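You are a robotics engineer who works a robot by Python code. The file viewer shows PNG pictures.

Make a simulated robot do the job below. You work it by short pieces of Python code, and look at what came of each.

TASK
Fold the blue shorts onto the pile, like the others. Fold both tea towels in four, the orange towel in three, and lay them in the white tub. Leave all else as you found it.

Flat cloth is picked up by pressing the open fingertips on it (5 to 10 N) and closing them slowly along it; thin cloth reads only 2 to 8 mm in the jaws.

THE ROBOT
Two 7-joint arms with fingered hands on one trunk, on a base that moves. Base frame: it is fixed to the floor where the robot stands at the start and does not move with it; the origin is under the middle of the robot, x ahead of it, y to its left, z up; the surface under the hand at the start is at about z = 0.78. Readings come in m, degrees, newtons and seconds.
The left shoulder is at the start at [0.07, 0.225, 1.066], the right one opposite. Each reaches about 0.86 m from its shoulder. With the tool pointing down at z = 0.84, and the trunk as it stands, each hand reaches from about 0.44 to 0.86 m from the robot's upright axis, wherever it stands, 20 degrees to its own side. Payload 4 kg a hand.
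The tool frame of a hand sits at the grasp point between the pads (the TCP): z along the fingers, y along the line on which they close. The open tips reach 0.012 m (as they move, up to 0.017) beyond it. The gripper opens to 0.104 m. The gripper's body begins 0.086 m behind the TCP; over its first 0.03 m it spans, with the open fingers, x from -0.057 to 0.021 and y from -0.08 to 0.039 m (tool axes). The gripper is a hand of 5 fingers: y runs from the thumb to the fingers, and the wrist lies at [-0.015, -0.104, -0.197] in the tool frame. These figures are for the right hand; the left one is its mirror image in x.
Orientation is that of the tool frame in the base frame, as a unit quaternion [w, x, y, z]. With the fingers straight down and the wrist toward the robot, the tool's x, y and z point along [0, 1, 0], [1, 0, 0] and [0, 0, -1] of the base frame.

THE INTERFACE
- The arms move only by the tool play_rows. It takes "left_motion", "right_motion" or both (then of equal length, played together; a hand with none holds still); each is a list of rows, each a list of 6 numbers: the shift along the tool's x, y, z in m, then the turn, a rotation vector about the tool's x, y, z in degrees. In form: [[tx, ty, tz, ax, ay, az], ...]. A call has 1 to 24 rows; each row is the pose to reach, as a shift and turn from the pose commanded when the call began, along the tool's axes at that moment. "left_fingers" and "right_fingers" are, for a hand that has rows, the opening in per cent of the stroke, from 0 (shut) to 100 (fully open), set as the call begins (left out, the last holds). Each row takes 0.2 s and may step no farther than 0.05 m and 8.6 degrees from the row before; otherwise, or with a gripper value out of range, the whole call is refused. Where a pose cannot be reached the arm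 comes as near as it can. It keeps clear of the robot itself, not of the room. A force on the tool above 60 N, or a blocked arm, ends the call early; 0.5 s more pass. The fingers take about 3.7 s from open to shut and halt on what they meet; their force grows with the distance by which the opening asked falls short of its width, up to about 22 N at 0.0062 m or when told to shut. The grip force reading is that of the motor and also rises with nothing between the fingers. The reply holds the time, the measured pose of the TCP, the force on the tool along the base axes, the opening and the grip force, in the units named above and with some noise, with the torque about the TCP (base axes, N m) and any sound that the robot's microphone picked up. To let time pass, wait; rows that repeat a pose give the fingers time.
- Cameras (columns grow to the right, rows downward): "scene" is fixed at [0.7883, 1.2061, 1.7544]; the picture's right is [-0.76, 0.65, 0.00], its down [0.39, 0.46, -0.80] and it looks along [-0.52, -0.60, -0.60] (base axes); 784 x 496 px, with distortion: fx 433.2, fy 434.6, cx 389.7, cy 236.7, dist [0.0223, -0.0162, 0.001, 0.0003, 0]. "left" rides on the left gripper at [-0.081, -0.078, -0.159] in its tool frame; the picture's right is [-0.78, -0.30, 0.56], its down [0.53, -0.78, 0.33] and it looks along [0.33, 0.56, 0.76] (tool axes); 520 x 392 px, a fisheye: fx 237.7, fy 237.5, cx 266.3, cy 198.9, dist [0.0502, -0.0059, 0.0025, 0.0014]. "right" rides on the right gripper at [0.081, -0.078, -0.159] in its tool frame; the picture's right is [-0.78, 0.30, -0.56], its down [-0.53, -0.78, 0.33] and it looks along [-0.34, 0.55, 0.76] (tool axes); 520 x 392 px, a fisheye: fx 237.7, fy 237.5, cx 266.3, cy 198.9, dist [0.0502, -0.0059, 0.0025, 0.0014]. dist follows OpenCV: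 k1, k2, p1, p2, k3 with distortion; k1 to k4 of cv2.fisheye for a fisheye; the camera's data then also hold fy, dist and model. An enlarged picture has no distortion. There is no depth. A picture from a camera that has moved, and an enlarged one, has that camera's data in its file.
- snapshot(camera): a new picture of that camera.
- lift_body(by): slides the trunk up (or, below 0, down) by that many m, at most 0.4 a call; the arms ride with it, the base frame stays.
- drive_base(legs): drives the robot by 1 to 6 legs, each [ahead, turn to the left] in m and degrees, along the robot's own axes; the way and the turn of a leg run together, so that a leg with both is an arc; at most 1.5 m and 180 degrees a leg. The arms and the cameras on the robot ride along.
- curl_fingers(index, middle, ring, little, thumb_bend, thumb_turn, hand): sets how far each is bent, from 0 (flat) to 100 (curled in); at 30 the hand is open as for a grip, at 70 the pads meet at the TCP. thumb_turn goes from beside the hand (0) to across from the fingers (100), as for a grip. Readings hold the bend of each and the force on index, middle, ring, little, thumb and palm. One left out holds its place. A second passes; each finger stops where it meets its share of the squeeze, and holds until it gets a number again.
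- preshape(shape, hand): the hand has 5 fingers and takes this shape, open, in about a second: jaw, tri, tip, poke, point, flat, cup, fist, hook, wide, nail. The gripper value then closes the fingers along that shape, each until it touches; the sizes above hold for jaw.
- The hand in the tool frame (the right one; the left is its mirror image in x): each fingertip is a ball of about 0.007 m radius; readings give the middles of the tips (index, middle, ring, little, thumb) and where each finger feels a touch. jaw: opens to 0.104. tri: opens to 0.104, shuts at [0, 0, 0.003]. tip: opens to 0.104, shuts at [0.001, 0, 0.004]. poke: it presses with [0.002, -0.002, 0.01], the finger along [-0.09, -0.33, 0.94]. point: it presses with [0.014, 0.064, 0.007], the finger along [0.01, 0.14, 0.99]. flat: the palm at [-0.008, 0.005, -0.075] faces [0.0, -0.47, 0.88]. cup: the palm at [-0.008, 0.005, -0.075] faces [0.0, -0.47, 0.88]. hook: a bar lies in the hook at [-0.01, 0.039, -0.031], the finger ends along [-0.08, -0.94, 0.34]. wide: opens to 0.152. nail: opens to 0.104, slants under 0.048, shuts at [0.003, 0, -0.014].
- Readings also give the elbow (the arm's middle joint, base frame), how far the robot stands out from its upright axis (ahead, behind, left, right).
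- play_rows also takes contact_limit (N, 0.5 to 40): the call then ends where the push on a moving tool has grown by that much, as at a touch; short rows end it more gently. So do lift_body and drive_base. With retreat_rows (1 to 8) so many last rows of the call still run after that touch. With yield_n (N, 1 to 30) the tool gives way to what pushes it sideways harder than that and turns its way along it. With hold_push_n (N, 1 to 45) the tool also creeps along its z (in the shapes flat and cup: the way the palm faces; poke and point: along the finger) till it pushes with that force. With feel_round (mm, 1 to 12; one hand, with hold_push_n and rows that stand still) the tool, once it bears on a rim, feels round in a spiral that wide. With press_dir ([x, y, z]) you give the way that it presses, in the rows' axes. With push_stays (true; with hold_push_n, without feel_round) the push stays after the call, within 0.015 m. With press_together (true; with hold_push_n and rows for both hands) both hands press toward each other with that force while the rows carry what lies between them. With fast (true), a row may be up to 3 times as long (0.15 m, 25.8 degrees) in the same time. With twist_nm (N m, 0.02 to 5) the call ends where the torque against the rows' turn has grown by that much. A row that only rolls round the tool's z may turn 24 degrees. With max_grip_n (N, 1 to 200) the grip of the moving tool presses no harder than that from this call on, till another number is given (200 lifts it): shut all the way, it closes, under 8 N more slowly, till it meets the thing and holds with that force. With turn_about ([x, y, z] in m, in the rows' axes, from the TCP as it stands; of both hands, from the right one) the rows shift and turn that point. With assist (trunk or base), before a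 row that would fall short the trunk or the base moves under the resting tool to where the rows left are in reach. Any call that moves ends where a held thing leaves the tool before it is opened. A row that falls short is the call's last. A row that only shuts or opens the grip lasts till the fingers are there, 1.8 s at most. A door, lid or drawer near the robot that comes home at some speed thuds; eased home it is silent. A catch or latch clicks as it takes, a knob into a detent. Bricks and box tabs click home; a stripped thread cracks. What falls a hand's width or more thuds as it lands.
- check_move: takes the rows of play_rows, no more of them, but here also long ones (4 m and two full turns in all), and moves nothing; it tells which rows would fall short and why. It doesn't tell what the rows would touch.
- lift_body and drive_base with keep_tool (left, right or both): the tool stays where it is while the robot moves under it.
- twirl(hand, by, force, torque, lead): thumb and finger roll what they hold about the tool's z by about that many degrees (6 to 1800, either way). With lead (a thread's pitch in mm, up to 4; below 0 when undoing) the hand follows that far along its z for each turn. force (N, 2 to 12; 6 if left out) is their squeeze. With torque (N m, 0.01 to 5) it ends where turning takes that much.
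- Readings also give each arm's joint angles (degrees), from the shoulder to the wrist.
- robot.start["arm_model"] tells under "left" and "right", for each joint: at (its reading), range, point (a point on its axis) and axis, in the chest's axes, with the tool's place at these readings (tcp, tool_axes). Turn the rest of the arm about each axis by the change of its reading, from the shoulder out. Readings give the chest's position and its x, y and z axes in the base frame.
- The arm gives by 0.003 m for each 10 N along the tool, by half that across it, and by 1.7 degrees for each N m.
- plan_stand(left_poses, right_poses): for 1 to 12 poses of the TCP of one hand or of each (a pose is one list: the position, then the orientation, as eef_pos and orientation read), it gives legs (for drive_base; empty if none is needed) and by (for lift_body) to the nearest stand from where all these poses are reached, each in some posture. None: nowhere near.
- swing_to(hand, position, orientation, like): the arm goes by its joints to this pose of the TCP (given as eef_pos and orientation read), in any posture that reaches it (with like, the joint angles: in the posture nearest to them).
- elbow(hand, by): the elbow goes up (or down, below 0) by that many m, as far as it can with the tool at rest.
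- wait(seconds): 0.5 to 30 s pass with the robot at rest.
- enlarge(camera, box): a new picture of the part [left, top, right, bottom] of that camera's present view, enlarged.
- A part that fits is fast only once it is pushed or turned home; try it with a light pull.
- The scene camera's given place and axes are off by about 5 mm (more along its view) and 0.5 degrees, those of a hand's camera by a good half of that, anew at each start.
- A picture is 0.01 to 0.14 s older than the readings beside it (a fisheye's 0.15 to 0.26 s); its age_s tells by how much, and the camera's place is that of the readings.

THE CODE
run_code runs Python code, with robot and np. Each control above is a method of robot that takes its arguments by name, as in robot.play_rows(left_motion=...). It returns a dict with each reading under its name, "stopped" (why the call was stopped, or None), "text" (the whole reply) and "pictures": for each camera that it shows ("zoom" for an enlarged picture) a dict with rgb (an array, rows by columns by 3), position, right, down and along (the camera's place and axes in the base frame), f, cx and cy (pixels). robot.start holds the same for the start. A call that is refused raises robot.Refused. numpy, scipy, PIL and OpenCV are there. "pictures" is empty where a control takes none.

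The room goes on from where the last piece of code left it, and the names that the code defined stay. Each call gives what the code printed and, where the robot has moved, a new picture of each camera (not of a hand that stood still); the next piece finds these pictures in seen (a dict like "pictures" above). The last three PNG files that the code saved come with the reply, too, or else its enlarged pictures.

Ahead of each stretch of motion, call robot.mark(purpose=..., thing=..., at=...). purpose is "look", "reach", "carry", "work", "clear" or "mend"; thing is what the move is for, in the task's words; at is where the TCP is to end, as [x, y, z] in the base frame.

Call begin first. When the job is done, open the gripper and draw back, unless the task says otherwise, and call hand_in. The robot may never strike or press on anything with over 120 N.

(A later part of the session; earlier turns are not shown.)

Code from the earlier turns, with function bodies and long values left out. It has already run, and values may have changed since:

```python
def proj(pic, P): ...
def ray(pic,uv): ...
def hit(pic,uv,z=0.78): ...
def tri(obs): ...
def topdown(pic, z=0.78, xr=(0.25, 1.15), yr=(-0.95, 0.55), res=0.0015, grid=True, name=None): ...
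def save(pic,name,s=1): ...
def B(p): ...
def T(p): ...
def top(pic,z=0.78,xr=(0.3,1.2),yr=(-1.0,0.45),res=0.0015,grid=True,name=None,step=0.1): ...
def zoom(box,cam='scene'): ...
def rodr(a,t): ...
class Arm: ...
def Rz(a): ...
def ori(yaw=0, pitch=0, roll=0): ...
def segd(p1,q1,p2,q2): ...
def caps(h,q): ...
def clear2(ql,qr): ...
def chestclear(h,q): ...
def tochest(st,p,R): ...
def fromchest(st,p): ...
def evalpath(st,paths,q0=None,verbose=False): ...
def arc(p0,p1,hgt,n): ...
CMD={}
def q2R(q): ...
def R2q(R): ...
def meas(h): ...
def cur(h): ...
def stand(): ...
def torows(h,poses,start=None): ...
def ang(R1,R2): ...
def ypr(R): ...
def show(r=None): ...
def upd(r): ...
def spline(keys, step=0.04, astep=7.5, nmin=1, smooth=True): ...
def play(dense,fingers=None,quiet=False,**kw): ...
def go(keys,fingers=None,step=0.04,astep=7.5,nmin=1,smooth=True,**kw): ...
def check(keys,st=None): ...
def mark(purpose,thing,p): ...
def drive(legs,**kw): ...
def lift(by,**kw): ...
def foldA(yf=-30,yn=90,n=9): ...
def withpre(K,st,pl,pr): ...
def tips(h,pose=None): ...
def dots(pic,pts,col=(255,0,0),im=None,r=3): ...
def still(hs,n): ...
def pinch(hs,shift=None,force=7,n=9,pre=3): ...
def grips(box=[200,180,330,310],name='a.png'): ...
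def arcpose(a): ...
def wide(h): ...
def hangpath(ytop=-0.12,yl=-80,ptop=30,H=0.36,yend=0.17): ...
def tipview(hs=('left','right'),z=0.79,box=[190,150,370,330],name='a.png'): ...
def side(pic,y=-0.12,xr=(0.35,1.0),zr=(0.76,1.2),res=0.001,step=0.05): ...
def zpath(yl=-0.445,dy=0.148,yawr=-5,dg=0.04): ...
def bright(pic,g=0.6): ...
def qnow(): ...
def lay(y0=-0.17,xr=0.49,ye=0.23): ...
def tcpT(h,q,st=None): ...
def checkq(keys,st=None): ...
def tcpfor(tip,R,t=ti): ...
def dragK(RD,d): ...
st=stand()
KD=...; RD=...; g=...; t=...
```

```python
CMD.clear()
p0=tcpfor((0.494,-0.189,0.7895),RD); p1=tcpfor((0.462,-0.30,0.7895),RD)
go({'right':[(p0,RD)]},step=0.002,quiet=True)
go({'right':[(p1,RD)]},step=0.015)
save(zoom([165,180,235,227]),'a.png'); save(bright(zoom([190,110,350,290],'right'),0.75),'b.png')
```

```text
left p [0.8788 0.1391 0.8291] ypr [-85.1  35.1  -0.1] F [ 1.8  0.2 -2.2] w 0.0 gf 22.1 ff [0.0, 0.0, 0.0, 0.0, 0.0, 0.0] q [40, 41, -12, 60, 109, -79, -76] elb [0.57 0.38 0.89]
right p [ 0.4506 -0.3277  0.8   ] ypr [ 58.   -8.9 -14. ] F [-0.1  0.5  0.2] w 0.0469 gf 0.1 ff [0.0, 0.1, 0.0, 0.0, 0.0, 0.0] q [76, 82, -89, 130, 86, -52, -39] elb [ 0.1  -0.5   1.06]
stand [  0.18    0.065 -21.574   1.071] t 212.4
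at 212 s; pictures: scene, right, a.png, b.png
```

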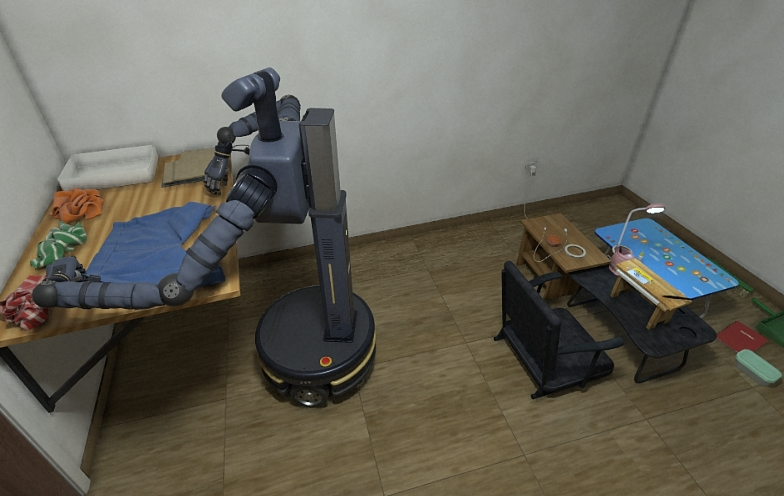

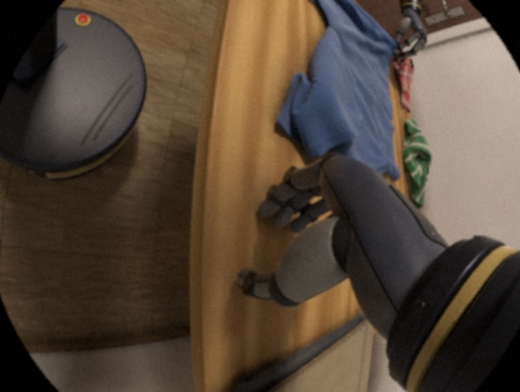

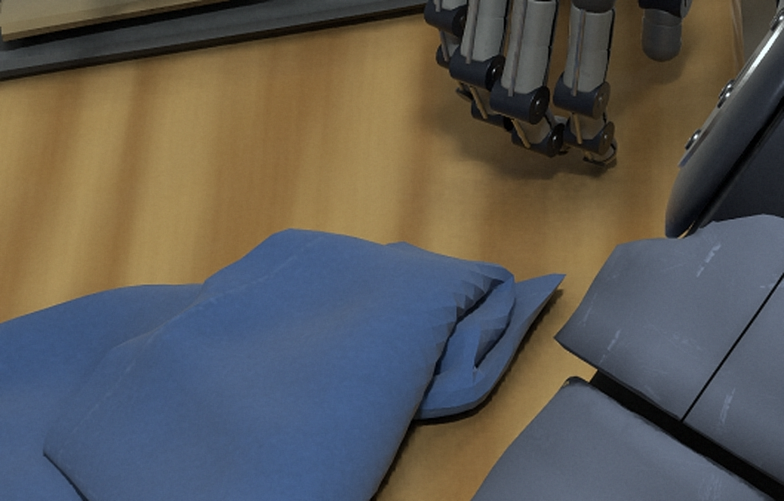

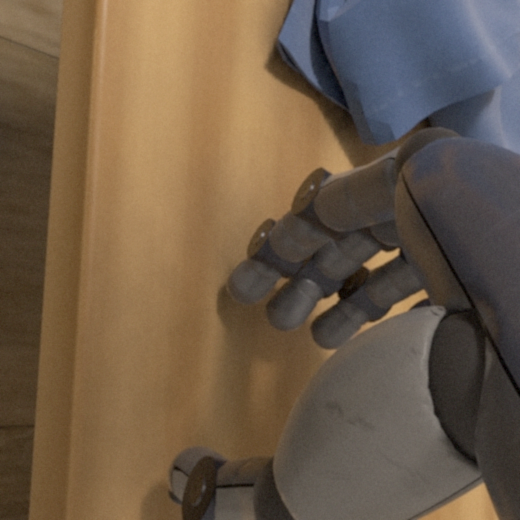

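```python
s3=zoom([165,180,235,227]); r4=zoom([255,70,355,170],'right'); save(bright(r4,0.75),'a.png')
r4b=zoom([190,110,350,290],'right')
P,e=tri([(s3,(563,275)),(r4b,(278,43))]); print(T(P),e)
P,e=tri([(s3,(513,272)),(r4b,(318,20))]); print(T(P),e)
save(top(r4,z=0.79,xr=(0.44,0.62),yr=(-0.27,-0.07),res=0.0004,step=0.02),'b.png')
```

```text
[ 0.4731 -0.2127  0.7909] [np.float64(0.0010839031735386917), np.float64(0.0010839031735387949)]
[ 0.4872 -0.203   0.7999] [np.float64(0.000986821717668487), np.float64(0.0009868217176685378)]
at 212 s; pictures: a.png, b.png
```

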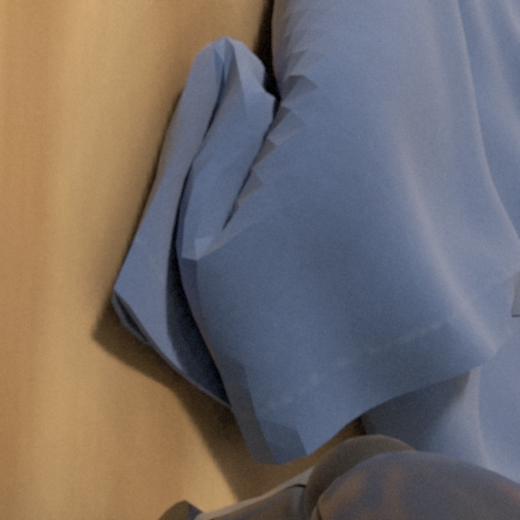

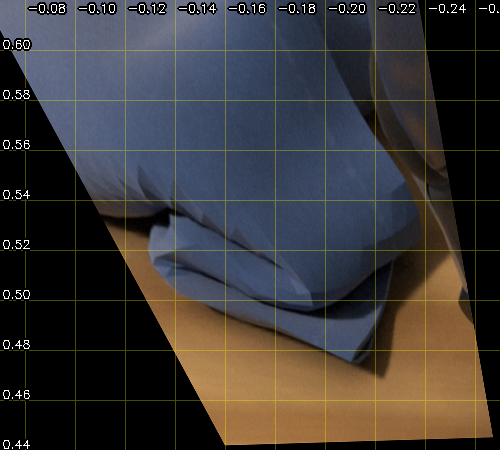

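```python
CMD.clear()
c=np.array([0.491,-0.207,0]); d=np.array([0.77,0.64,0])
K={'right':[(tcpfor(c-0.03*d+[0,0,0.806],RD),RD),(tcpfor(c+[0,0,0.803],RD),RD),(tcpfor(c+[0,0,0.789],RD),RD)]}
go(K,step=0.012,quiet=True)
play(still(('right',),5),hold_push_n=5)
print(tips('right')[0])
p,R=cur('right')
go({'right':[(p+[-0.025,-0.09,0],R)]},step=0.015,hold_push_n=5)
print(tips('right')[0])
s3=zoom([165,180,235,227]); save(s3,'a.png'); r4=zoom([190,110,350,290],'right'); save(bright(r4,0.75),'b.png')
```

```text
left p [0.8787 0.1395 0.829 ] ypr [-85.1  35.1  -0.1] F [ 2.1  0.1 -3.6] w 0.0 gf 22.2 ff [0.0, 0.0, 0.1, 0.0, 0.0, 0.0] q [40, 41, -12, 60, 109, -79, -76] elb [0.57 0.38 0.89]
right p [ 0.4793 -0.2335  0.7998] ypr [ 58.   -8.8 -14.2] F [-1.2 -0.9  5.5] w 0.0456 gf 0.1 ff [0.0, 0.0, 0.0, 0.0, 0.1, 0.0] q [78, 66, -91, 136, 70, -55, -12] elb [ 0.19 -0.5   1.04]
stand [  0.18    0.065 -21.574   1.072] t 216.4
[ 0.4898 -0.2066  0.7903]
left p [0.8789 0.1394 0.8291] ypr [-85.1  35.1  -0.1] F [ 1.2 -0.1 -4.3] w 0.0 gf 22.3 ff [0.1, 0.1, 0.0, 0.1, 0.1, 0.0] q [40, 41, -12, 60, 109, -79, -76] elb [0.57 0.38 0.89]
right p [ 0.4541 -0.3242  0.7992] ypr [ 58.  -9. -14.] F [-0.8 -0.3  1.4] w 0.0462 gf 0.1 ff [0.7, 0.0, 0.1, 0.1, 0.1, 0.0] q [77, 81, -89, 130, 85, -52, -37] elb [ 0.11 -0.5   1.06]
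stand [  0.18    0.065 -21.574   1.072] t 218.3
[ 0.4657 -0.2963  0.7886]
at 218 s; pictures: scene, right, a.png, b.png
```

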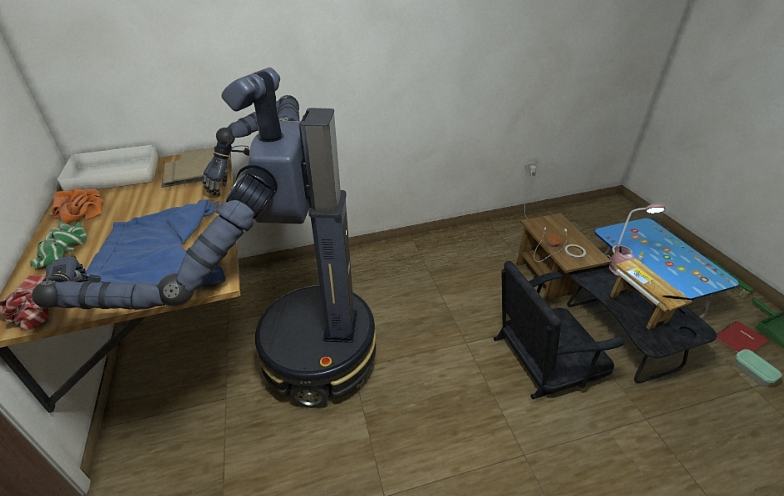

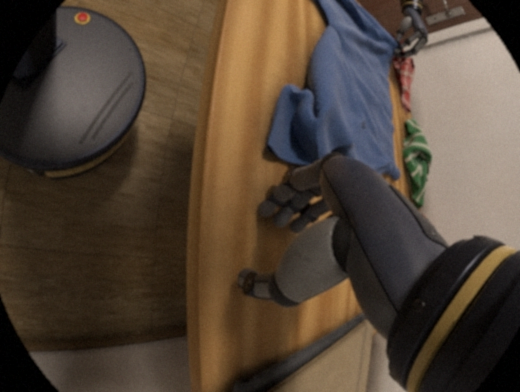

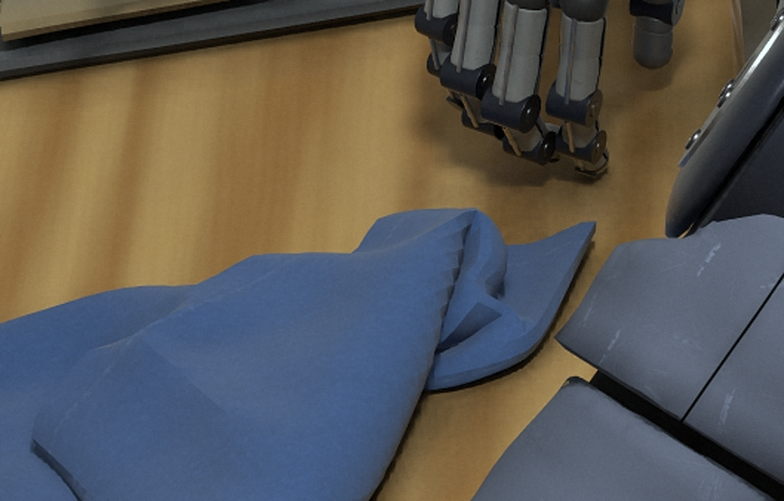

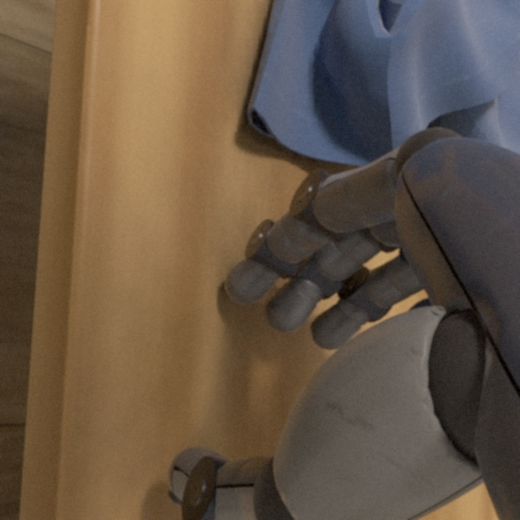

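```python
P,e=tri([(s3,(594,223)),(r4,(249,115))]); C=T(P); print(C,e)
r5=zoom([245,80,345,180],'right'); save(top(r5,z=0.786,xr=(0.44,0.62),yr=(-0.30,-0.10),res=0.0004,step=0.02),'a.png')
def foldB(yl=-60):
    return {'left':[((0.83,-0.20,0.85),ori(yl,0)),((0.83,-0.20,0.795),ori(yl,0)),((0.87,-0.10,0.95),ori(yl,10)),((0.88,-0.24,0.81),ori(yl,5))],
            'right':[((0.47,-0.24,0.80),ori(70,0)),((0.47,-0.24,0.80),ori(70,0)),((0.47,-0.10,1.05),ori(80,20)),((0.46,-0.36,0.81),ori(80,20))]}
for yl in(-60,-40,-20,0,20): print(yl,checkq(foldB(yl)))
```

```text
[ 0.46   -0.2411  0.7941] [np.float64(0.0005030769927098053), np.float64(0.0005030769927096742)]
-60 (True, '')
-40 (True, '')
-20 (True, '')
0 (False, 'left hand would fall short: row 4 (row 4: the arm is stretched; short by 0.006 m and 0.0 degrees; the last pose is in reach with the trunk')
20 (False, 'left hand would fall short: row 4 (row 4: the arm is stretched; short by 0.057 m and 1.0 degrees; no clear posture reaches the last pose f')
at 218 s; pictures: scene, a.png
```

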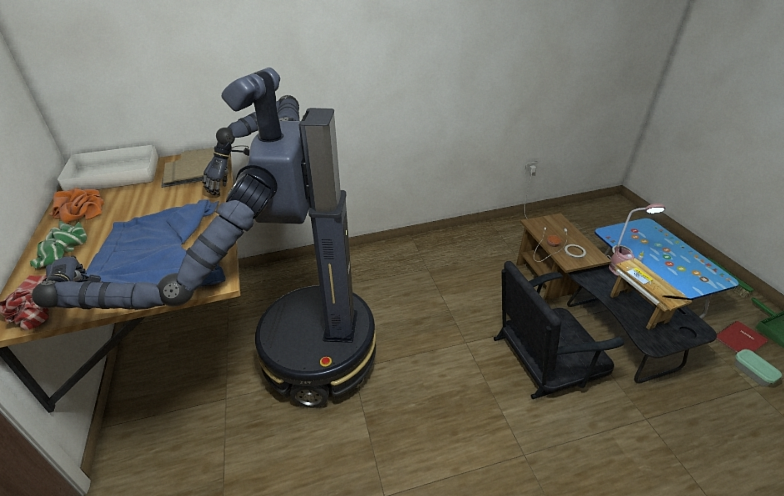

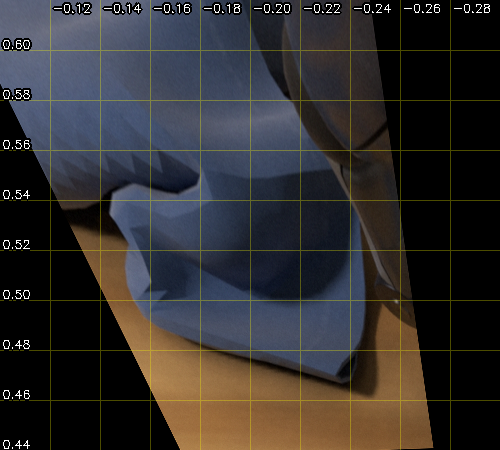

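```python
CMD.clear()
pl,Rl=cur('left'); pr,Rr=cur('right')
RL=ori(-70,0); RR=ori(74,0,-2)
pL=np.array([0.825,-0.205,0.825]); pR=np.array([0.481,-0.235,0.822])
K={'left':[(pl+[0.005,0.04,0.03],Rl),((0.85,0.05,0.92),ori(-78,15)),(pL+[0,0.02,0.04],RL),(pL,RL)],
   'right':[(pr+[0,0,0.015],Rr),(pr+[0.01,0.03,0.03],ori(66,-4,-8)),(pR+[-0.003,-0.015,0.005],RR),(pR,RR)]}
g,t=checkq(K); print(g,t)
if g:
    mark('mend','blue shorts',pL)
    go({'left':[(pl+[0,0,-0.008],Rl)]},fingers={'left':40},nmin=4,quiet=True)
    go(K,fingers={'left':45,'right':45},step=0.04)
    zz=tipview(z=0.785)
    save(zoom([60,170,260,320]),'b.png')
```

```text
True 
left p [ 0.8255 -0.205   0.8246] ypr [-69.9  -0.2  -0. ] F [ 1.6 -0.1  2.5] w 0.0462 gf 0.0 ff [0.1, 0.1, 0.0, 0.0, 0.1, 0.1] q [69, 4, -50, 52, 58, -67, -14] elb [0.62 0.14 0.96]
right p [ 0.4805 -0.2347  0.8219] ypr [74.1  0.1 -2.3] F [-0.4 -1.7  0.7] w 0.0466 gf 0.1 ff [0.1, 0.1, 0.1, 0.0, 0.1, 0.0] q [77, 66, -85, 122, 107, -58, -48] elb [ 0.19 -0.5   1.04]
stand [  0.18    0.065 -21.574   1.072] t 222.5
at 223 s; pictures: scene, right, left, a.png, b.png
```

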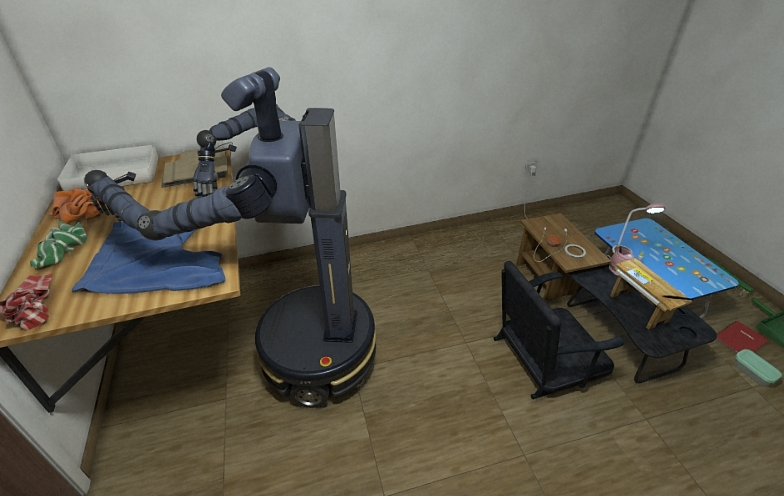

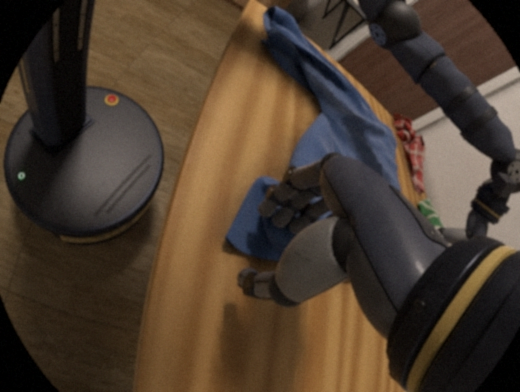

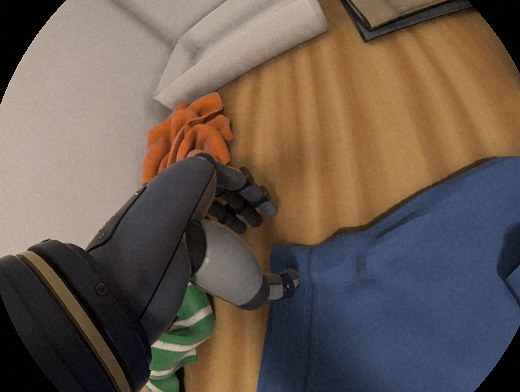

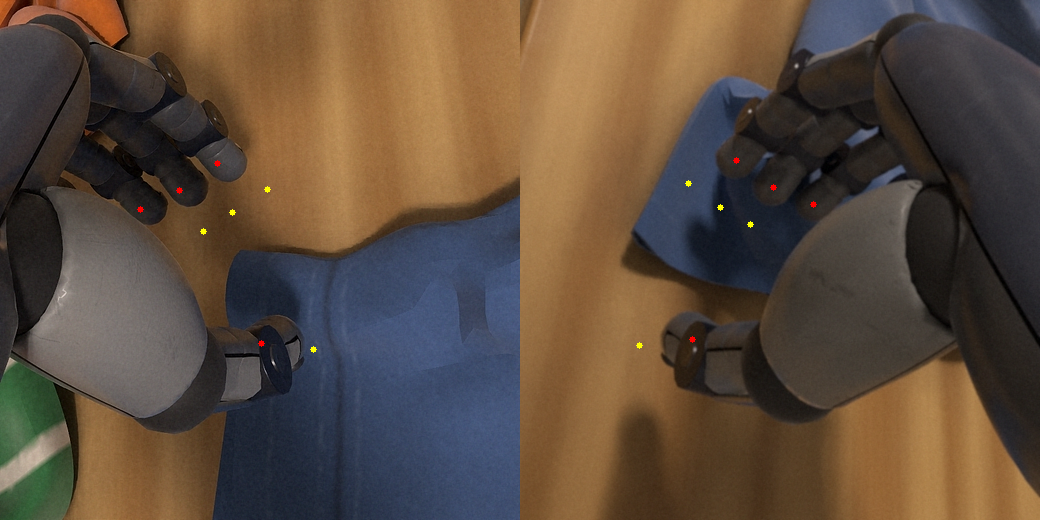

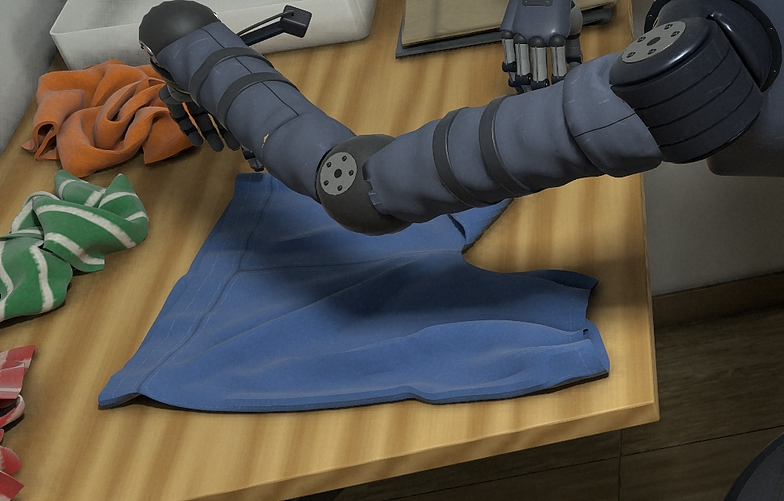

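```python
CMD.clear()
pL=np.array([0.821,-0.196,0.799]); pR=np.array([0.485,-0.228,0.799]); RL=ori(-78,0); RR=ori(74,1,-2)
mark('mend','blue shorts',(0.47,-0.12,1.06))
go({'left':[(pL+[0,0,0.01],RL),(pL,RL)],'right':[(pR+[0,0,0.01],RR),(pR,RR)]},step=0.01,quiet=True)
pinch(('left','right'),force=7,n=9,pre=4)
grips([190,150,370,330])
```

```text
left p [ 0.8213 -0.1969  0.7932] ypr [-77.9   0.3   0.1] F [ 1.7 -1.1  3.7] w 0.0466 gf 0.1 ff [0.0, 0.0, 0.0, 0.0, 0.0, 0.0] q [67, 5, -51, 49, 64, -65, -26] elb [0.62 0.15 0.95]
right p [ 0.485  -0.2277  0.7952] ypr [74.1  1.1 -1.8] F [ 0.8 -0.9  3.1] w 0.0469 gf 0.1 ff [0.0, 0.0, 0.1, 0.0, 0.0, 0.1] q [76, 64, -89, 120, 106, -54, -50] elb [ 0.2  -0.5   1.03]
stand [  0.18    0.065 -21.574   1.071] t 224.9
left p [ 0.8204 -0.1965  0.7934] ypr [-77.9   0.4   0.2] F [2.  0.7 6.7] w 0.0 gf 22.2 ff [0.1, 0.1, 0.0, 0.0, 0.0, 0.0] q [66, 5, -51, 50, 64, -65, -26] elb [0.62 0.15 0.95]
right p [ 0.4855 -0.2278  0.7934] ypr [74.1  1.  -1.9] F [ 1.3 -1.7  6.7] w 0.0 gf 22.0 ff [0.0, 0.0, 0.1, 0.0, 0.1, 0.0] q [75, 64, -89, 120, 105, -54, -50] elb [ 0.2  -0.5   1.03]
stand [  0.179   0.065 -21.574   1.071] t 229.1
at 229 s; pictures: scene, right, left, a.png
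```

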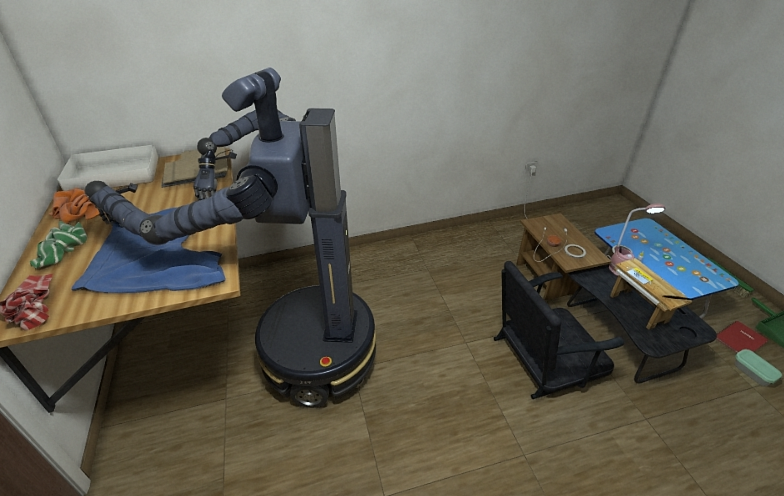

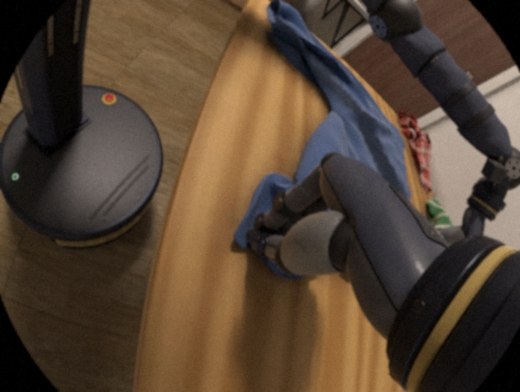

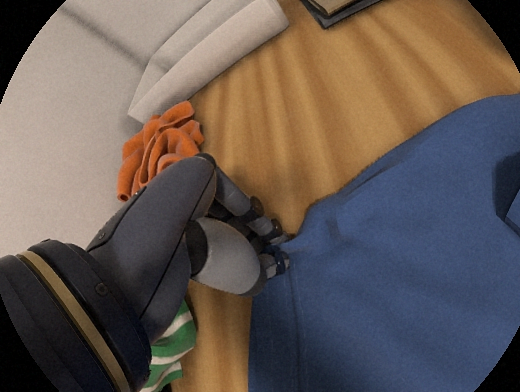

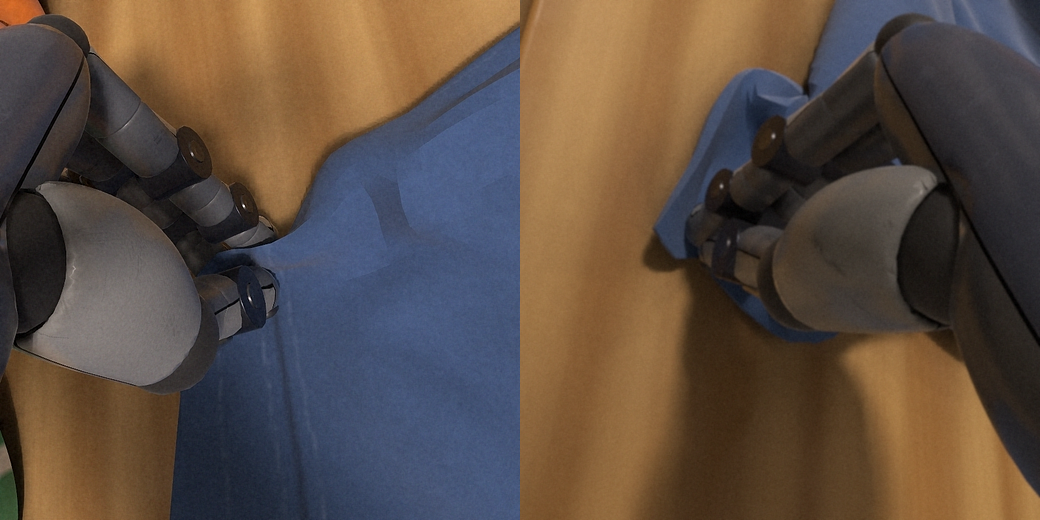

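```python
p,R=cur('right')
go({'right':[(p+[0,-0.005,0.035],R)]},step=0.012)
r5=zoom([190,150,370,330],'right'); save(bright(r5,0.75),'a.png')
save(top(r5,z=0.786,xr=(0.42,0.62),yr=(-0.32,-0.10),res=0.0004,step=0.02),'b.png')
```

```text
left p [ 0.8206 -0.1965  0.7934] ypr [-77.9   0.4   0.2] F [1.7 1.  6.7] w 0.0 gf 21.8 ff [0.0, 0.0, 0.0, 0.0, 0.0, 0.0] q [67, 5, -51, 50, 64, -65, -26] elb [0.62 0.15 0.95]
right p [ 0.4855 -0.2328  0.8249] ypr [74.1  1.  -1.8] F [ 0.2 -0.7  0.4] w 0.0 gf 3.0 ff [0.0, 0.0, 0.1, 0.0, 0.1, 0.0] q [78, 65, -86, 121, 108, -58, -49] elb [ 0.2  -0.5   1.04]
stand [  0.179   0.065 -21.574   1.071] t 230.8
at 231 s; pictures: scene, right, a.png, b.png
```

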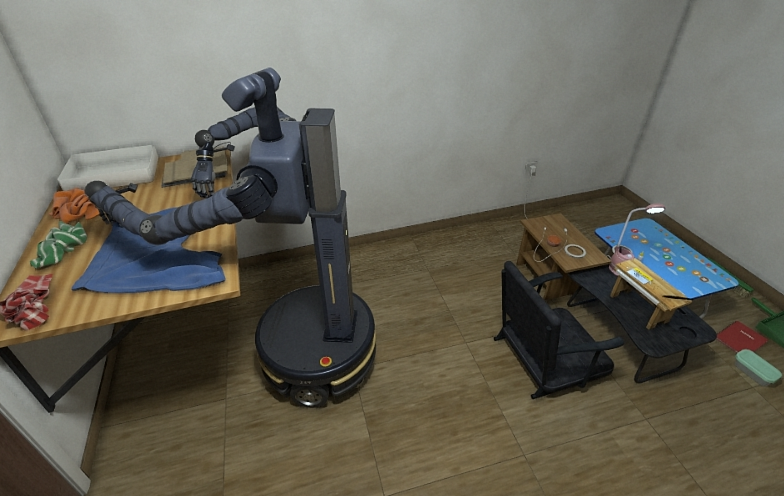

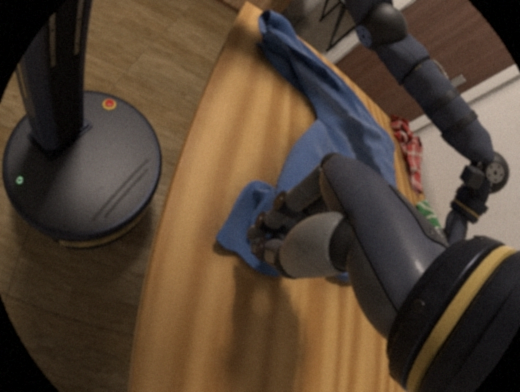

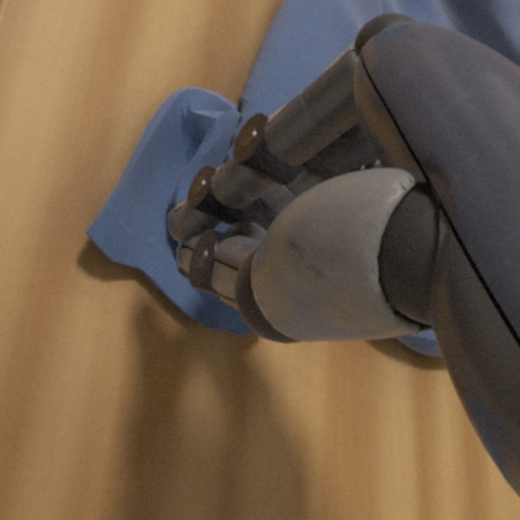

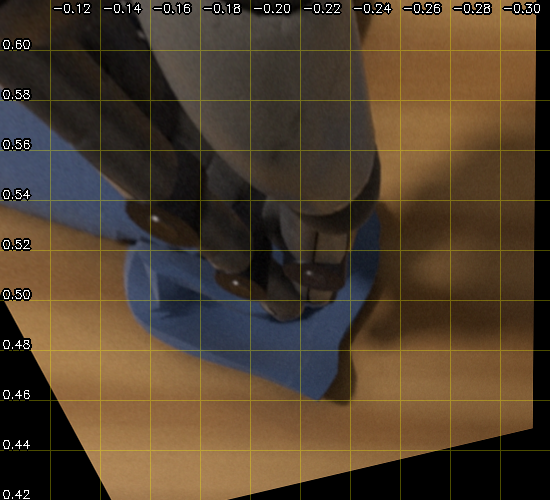

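```python
CMD.clear()
RR=ori(163,-2,0); pR=np.array([0.4755,-0.208,0.799])
K={'right':[((0.475,-0.225,0.845),ori(120,0)),(pR+[-0.012,0.003,0.025],RR),(pR+[0,0,0.012],RR),(pR,RR)]}
g,t=checkq({'right':K['right']+[((0.47,-0.17,0.95),ori(120,10)),((0.47,-0.10,1.05),ori(90,20)),((0.46,-0.36,0.81),ori(90,30))]}); print(g,t)
if g:
    go({'right':K['right'][:3]},fingers={'right':36},step=0.02,astep=8)
    zz=tipview(('right',),z=0.785)
```

```text
True 
left p [ 0.8206 -0.1965  0.7934] ypr [-77.9   0.4   0.2] F [1.2 1.5 6.7] w 0.0 gf 22.4 ff [0.0, 0.0, 0.0, 0.0, 0.1, 0.0] q [67, 5, -51, 50, 64, -65, -26] elb [0.62 0.15 0.95]
right p [ 0.4756 -0.208   0.8106] ypr [163.   -1.8  -0. ] F [-0.3 -0.   0.7] w 0.0384 gf 0.1 ff [0.0, 0.1, 0.0, 0.1, 0.1, 0.0] q [80, 36, -89, 105, 114, -102, -112] elb [ 0.35 -0.44  1.02]
stand [  0.179   0.065 -21.574   1.071] t 234.0
at 234 s; pictures: scene, right, a.png
```

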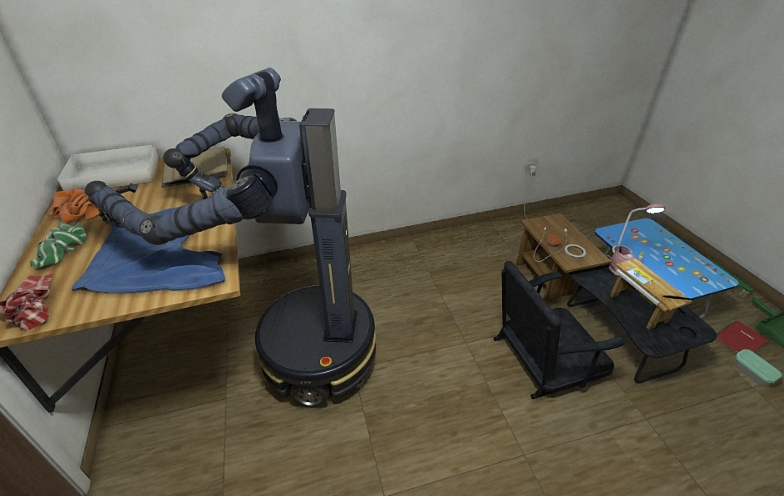

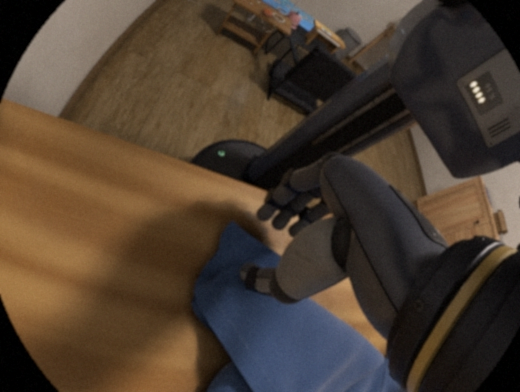

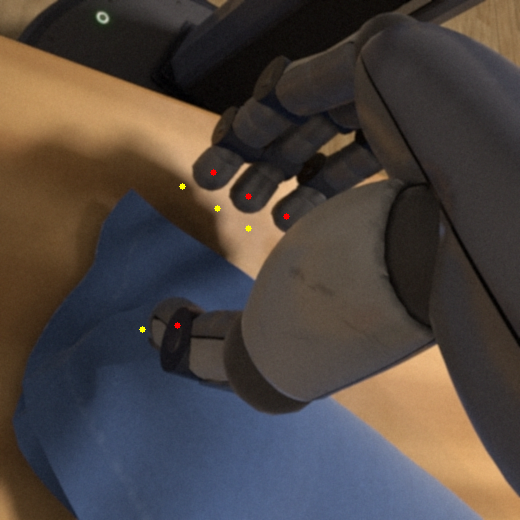

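```python
CMD.clear()
ty=RR[:,1].copy(); ty[2]=0; pR=np.array([0.4755,-0.212,0.799])
go({'right':[(pR+0.02*ty+[0,0,0.008],RR),(pR+0.018*ty+[0,0,0.001],RR),(pR+[0,0,-0.001],RR)]},step=0.008,quiet=True)
save(bright(zoom([190,150,370,330],'right'),0.8),'b.png')
pinch(('right',),force=7,n=8,pre=4)
save(bright(zoom([190,150,370,330],'right'),0.8),'a.png')
```

```text
left p [ 0.8206 -0.1965  0.7934] ypr [-77.9   0.4   0.2] F [1.2 1.5 7. ] w 0.0 gf 22.0 ff [0.1, 0.0, 0.0, 0.0, 0.0, 0.1] q [67, 5, -51, 50, 64, -65, -26] elb [0.62 0.15 0.95]
right p [ 0.4751 -0.2117  0.7934] ypr [163.   -2.2   0. ] F [ 0.3 -0.7  3.1] w 0.0384 gf 0.1 ff [0.0, 0.0, 0.0, 0.1, 0.1, 0.1] q [78, 37, -89, 105, 111, -102, -114] elb [ 0.35 -0.44  1.02]
stand [  0.179   0.065 -21.574   1.071] t 236.9
left p [ 0.8205 -0.1963  0.7934] ypr [-78.    0.6   0.2] F [1.8 0.8 6.5] w 0.0 gf 22.5 ff [0.0, 0.1, 0.0, 0.0, 0.1, 0.0] q [67, 5, -51, 50, 64, -65, -26] elb [0.62 0.15 0.95]
right p [ 0.4756 -0.2111  0.7933] ypr [163.1  -2.3  -0. ] F [0.7 0.6 6.9] w 0.0 gf 22.0 ff [0.0, 0.0, 0.0, 0.0, 0.1, 0.0] q [78, 37, -89, 105, 111, -102, -114] elb [ 0.35 -0.44  1.01]
stand [  0.179   0.066 -21.574   1.071] t 240.6
at 241 s; pictures: scene, right, b.png, a.png
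```

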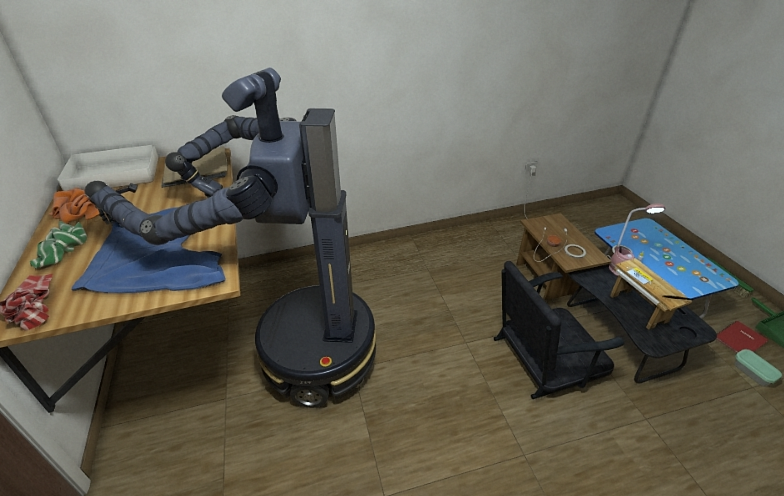

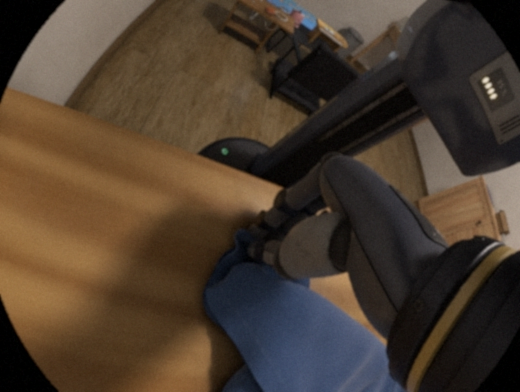

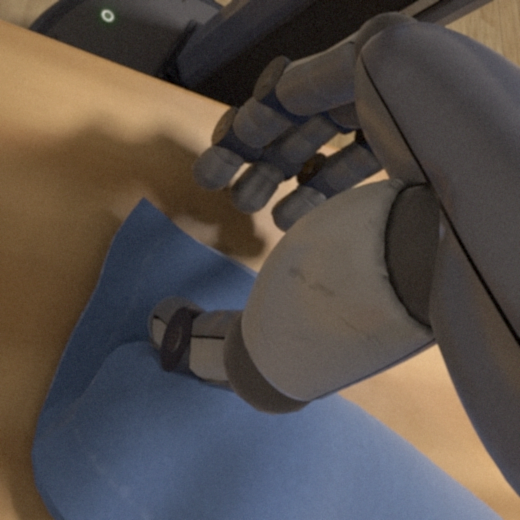

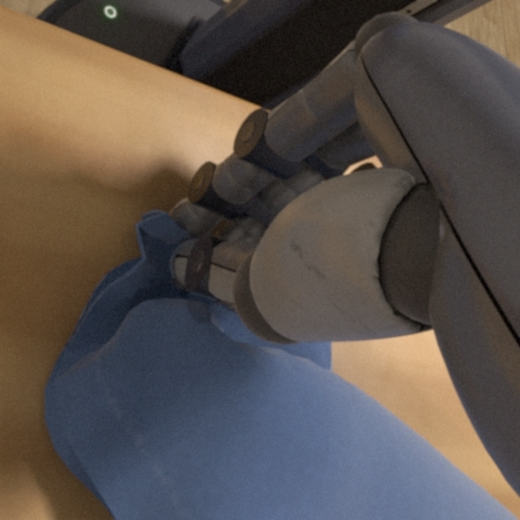

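```python
CMD.clear()
K={'left':[((0.835,-0.18,0.83),ori(-78,3)),((0.865,-0.12,0.90),ori(-80,8)),((0.885,-0.08,0.955),ori(-82,10))],
   'right':[((0.47,-0.21,0.86),ori(145,3)),((0.465,-0.16,0.97),ori(112,12)),((0.462,-0.11,1.075),ori(92,22))]}
K2={'left':[((0.888,-0.16,0.90),ori(-80,12)),((0.89,-0.225,0.815),ori(-78,12))],'right':[((0.458,-0.26,0.98),ori(90,28)),((0.455,-0.36,0.82),ori(90,35))]}
g,t=checkq({h:K[h]+K2[h] for h in K}); print(g,t)
if g:
    go(K,step=0.028)
    save(zoom([50,110,260,320]),'b.png'); save(np.hstack([bright(zoom([200,120,480,392],'left'),0.8),bright(zoom([90,120,370,392],'right'),0.8)]),'a.png')
```

```text
False left hand would fall short: row 5 (row 5: joint 4 at its end (1 is at the shoulder); short by 0.011 m and 0.0 degrees; the last pose is in
at 241 s; pictures: scene
```

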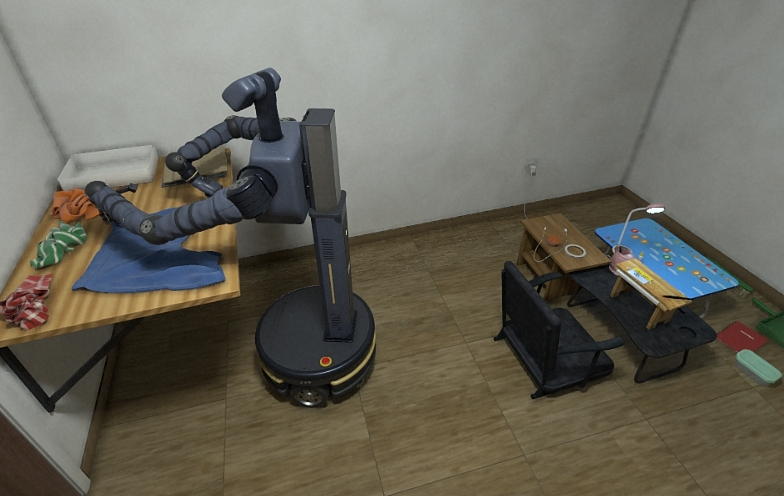

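```python
K2['left']=[((0.888,-0.16,0.90),ori(-76,10,6)),((0.89,-0.225,0.812),ori(-72,8,12))]
g,t=checkq({h:K[h]+K2[h] for h in K}); print(g,t)
if g:
    go(K,step=0.028)
    save(zoom([50,110,260,320]),'b.png'); save(np.hstack([bright(zoom([200,120,480,392],'left'),0.8),bright(zoom([90,120,370,392],'right'),0.8)]),'a.png')
```

```text
True 
left p [ 0.8856 -0.0807  0.9506] ypr [-81.8   9.7  -0.3] F [-0.5  1.1 -1.4] w 0.0 gf 21.6 ff [0.0, 0.0, 0.0, 0.1, 0.0, 0.0] q [75, 19, -38, 54, 77, -79, -38] elb [0.65 0.23 1.01]
right p [ 0.4636 -0.1111  1.0721] ypr [92.  21.9  0.2] F [2.2 0.2 0.9] w 0.0 gf 21.9 ff [0.0, 0.0, 0.1, 0.1, 0.1, 0.1] q [96, 52, -70, 117, 146, -67, -46] elb [ 0.27 -0.48  1.1 ]
stand [  0.18    0.065 -21.574   1.074] t 243.5
at 244 s; pictures: scene, right, left, b.png, a.png
```

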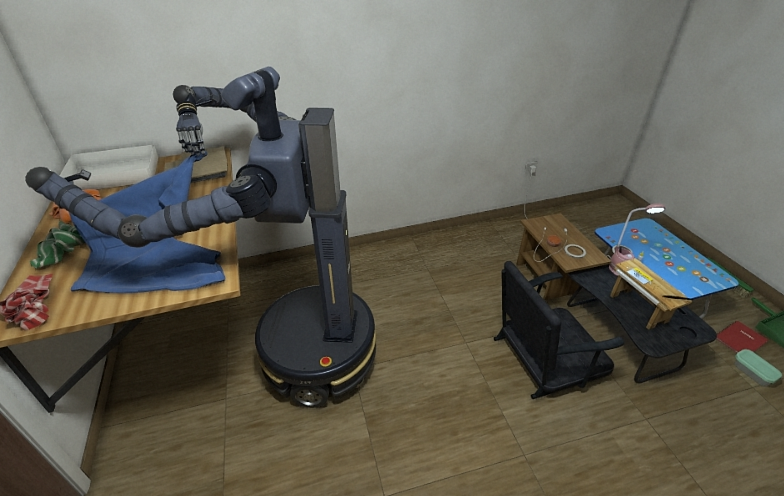

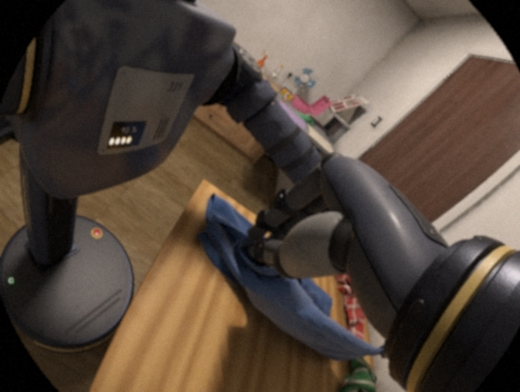

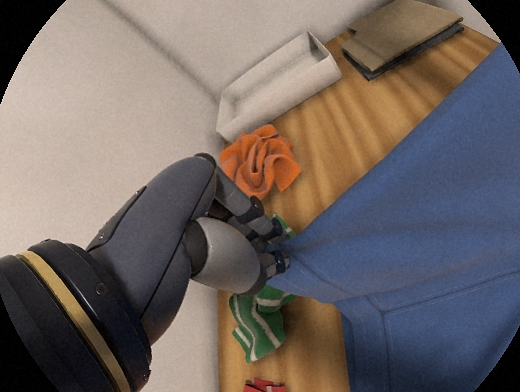

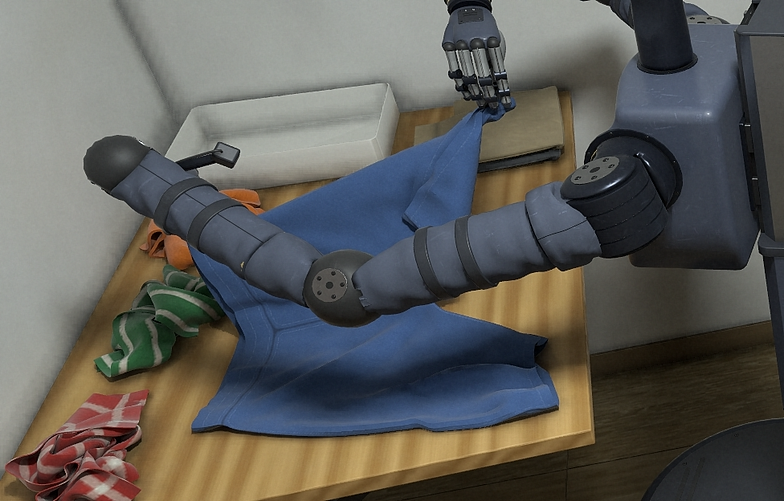

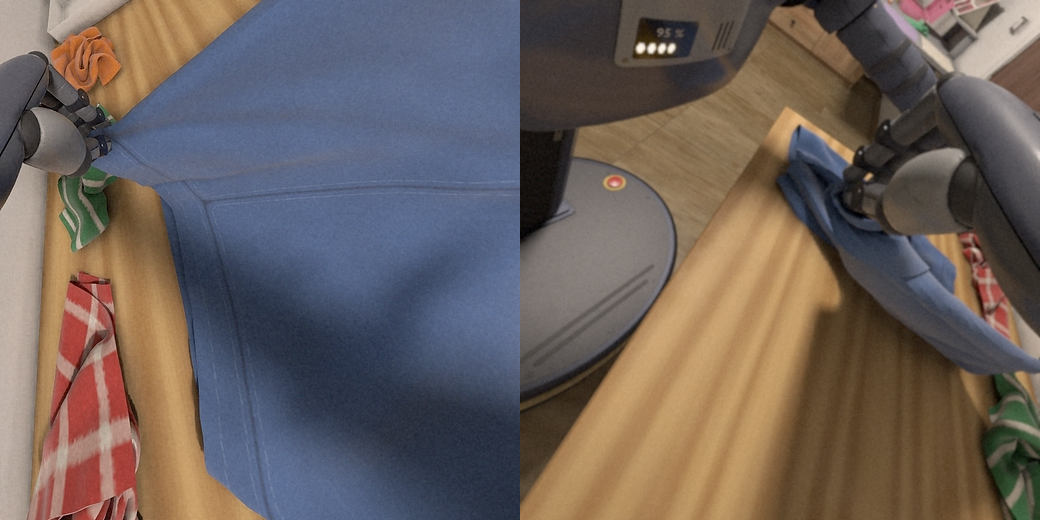

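```python
CMD.clear()
K={'left':[((0.885,0.0,0.96),ori(-84,8))],'right':[((0.458,0.07,1.075),ori(90,15))]}
g,t=checkq(K); print(g,t)
if g:
    go(K,step=0.035)
    save(zoom([50,130,260,320]),'b.png'); save(np.hstack([bright(zoom([260,60,520,392],'left'),0.8),bright(zoom([140,150,370,392],'right'),0.8)]),'a.png')
```

```text
True 
left p [0.8852 0.0014 0.96  ] ypr [-83.9   7.9   0.1] F [-0.8 -0.2 -1.6] w 0.0 gf 22.0 ff [0.1, 0.1, 0.0, 0.1, 0.0, 0.0] q [73, 28, -35, 60, 81, -86, -41] elb [0.65 0.28 1.  ]
right p [0.459  0.0704 1.0745] ypr [90.  15.  -0.1] F [ 2.7 -0.5 -0.3] w 0.0 gf 22.1 ff [0.1, 0.1, 0.0, 0.0, 0.1, 0.0] q [114, 23, -81, 118, 133, -45, -19] elb [ 0.39 -0.38  1.2 ]
stand [  0.18    0.065 -21.574   1.072] t 246.7
at 247 s; pictures: scene, right, left, b.png, a.png
```

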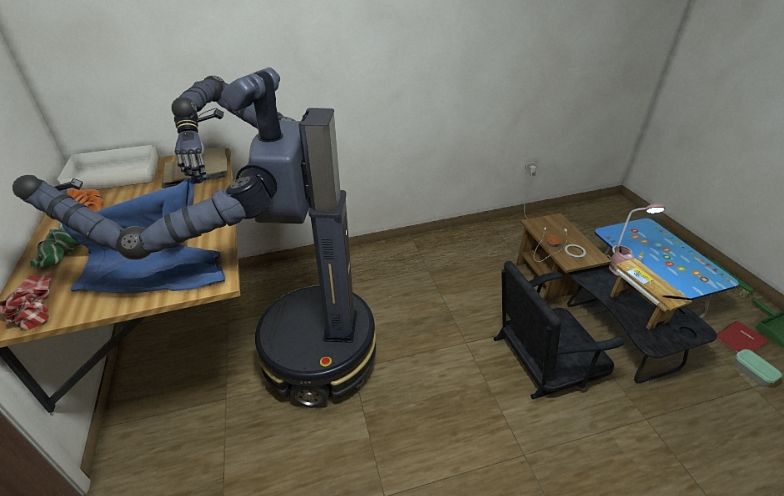

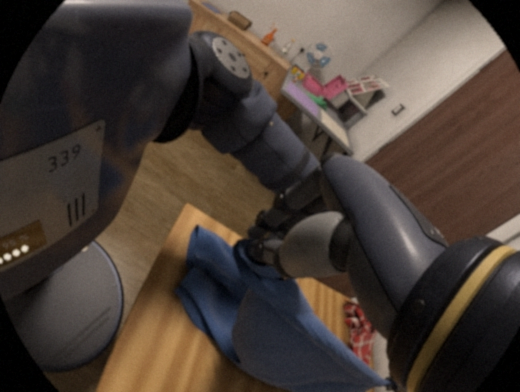

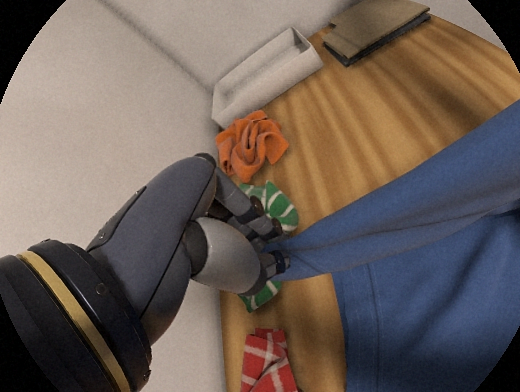

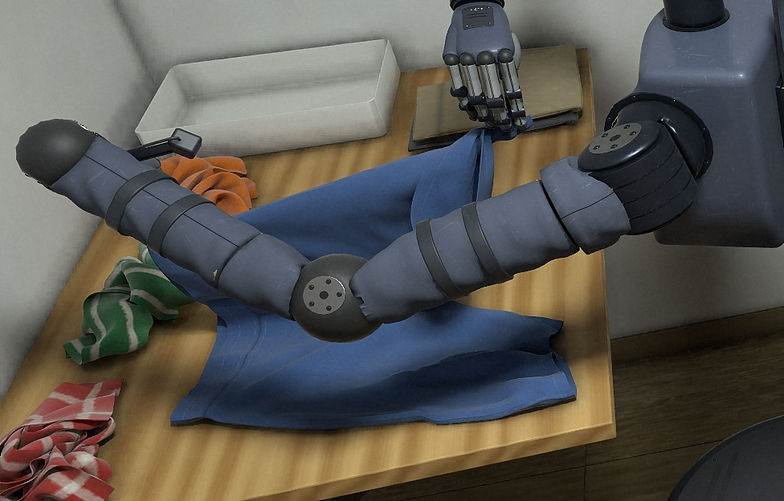

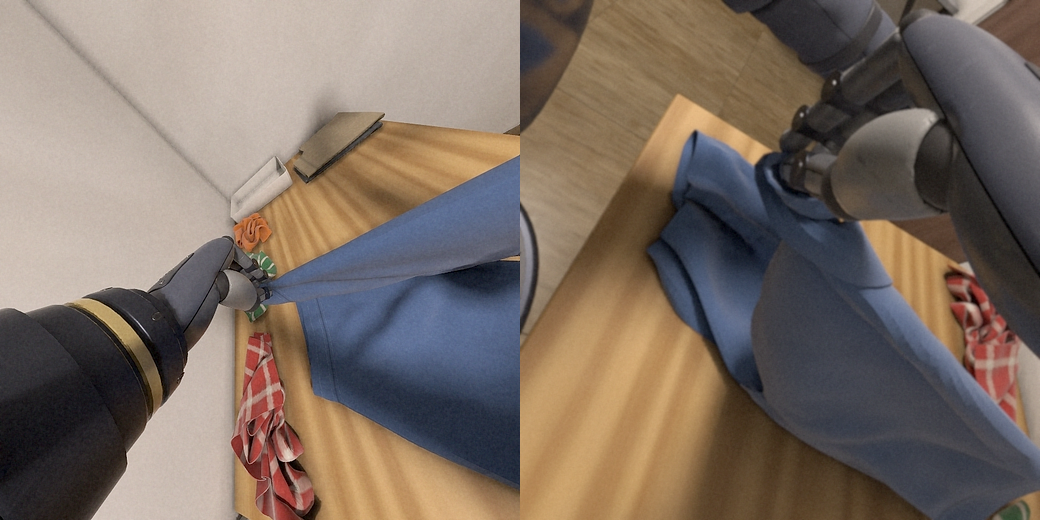

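```python
save(zoom([160,160,215,215]),'a.png')
save(bright(zoom([215,215,335,335],'right'),0.65),'b.png',1.5)
save(bright(zoom([450,80,520,230],'left'),0.7),'c.png',1.5)
```

```text
at 250 s; pictures: a.png, b.png, c.png
```

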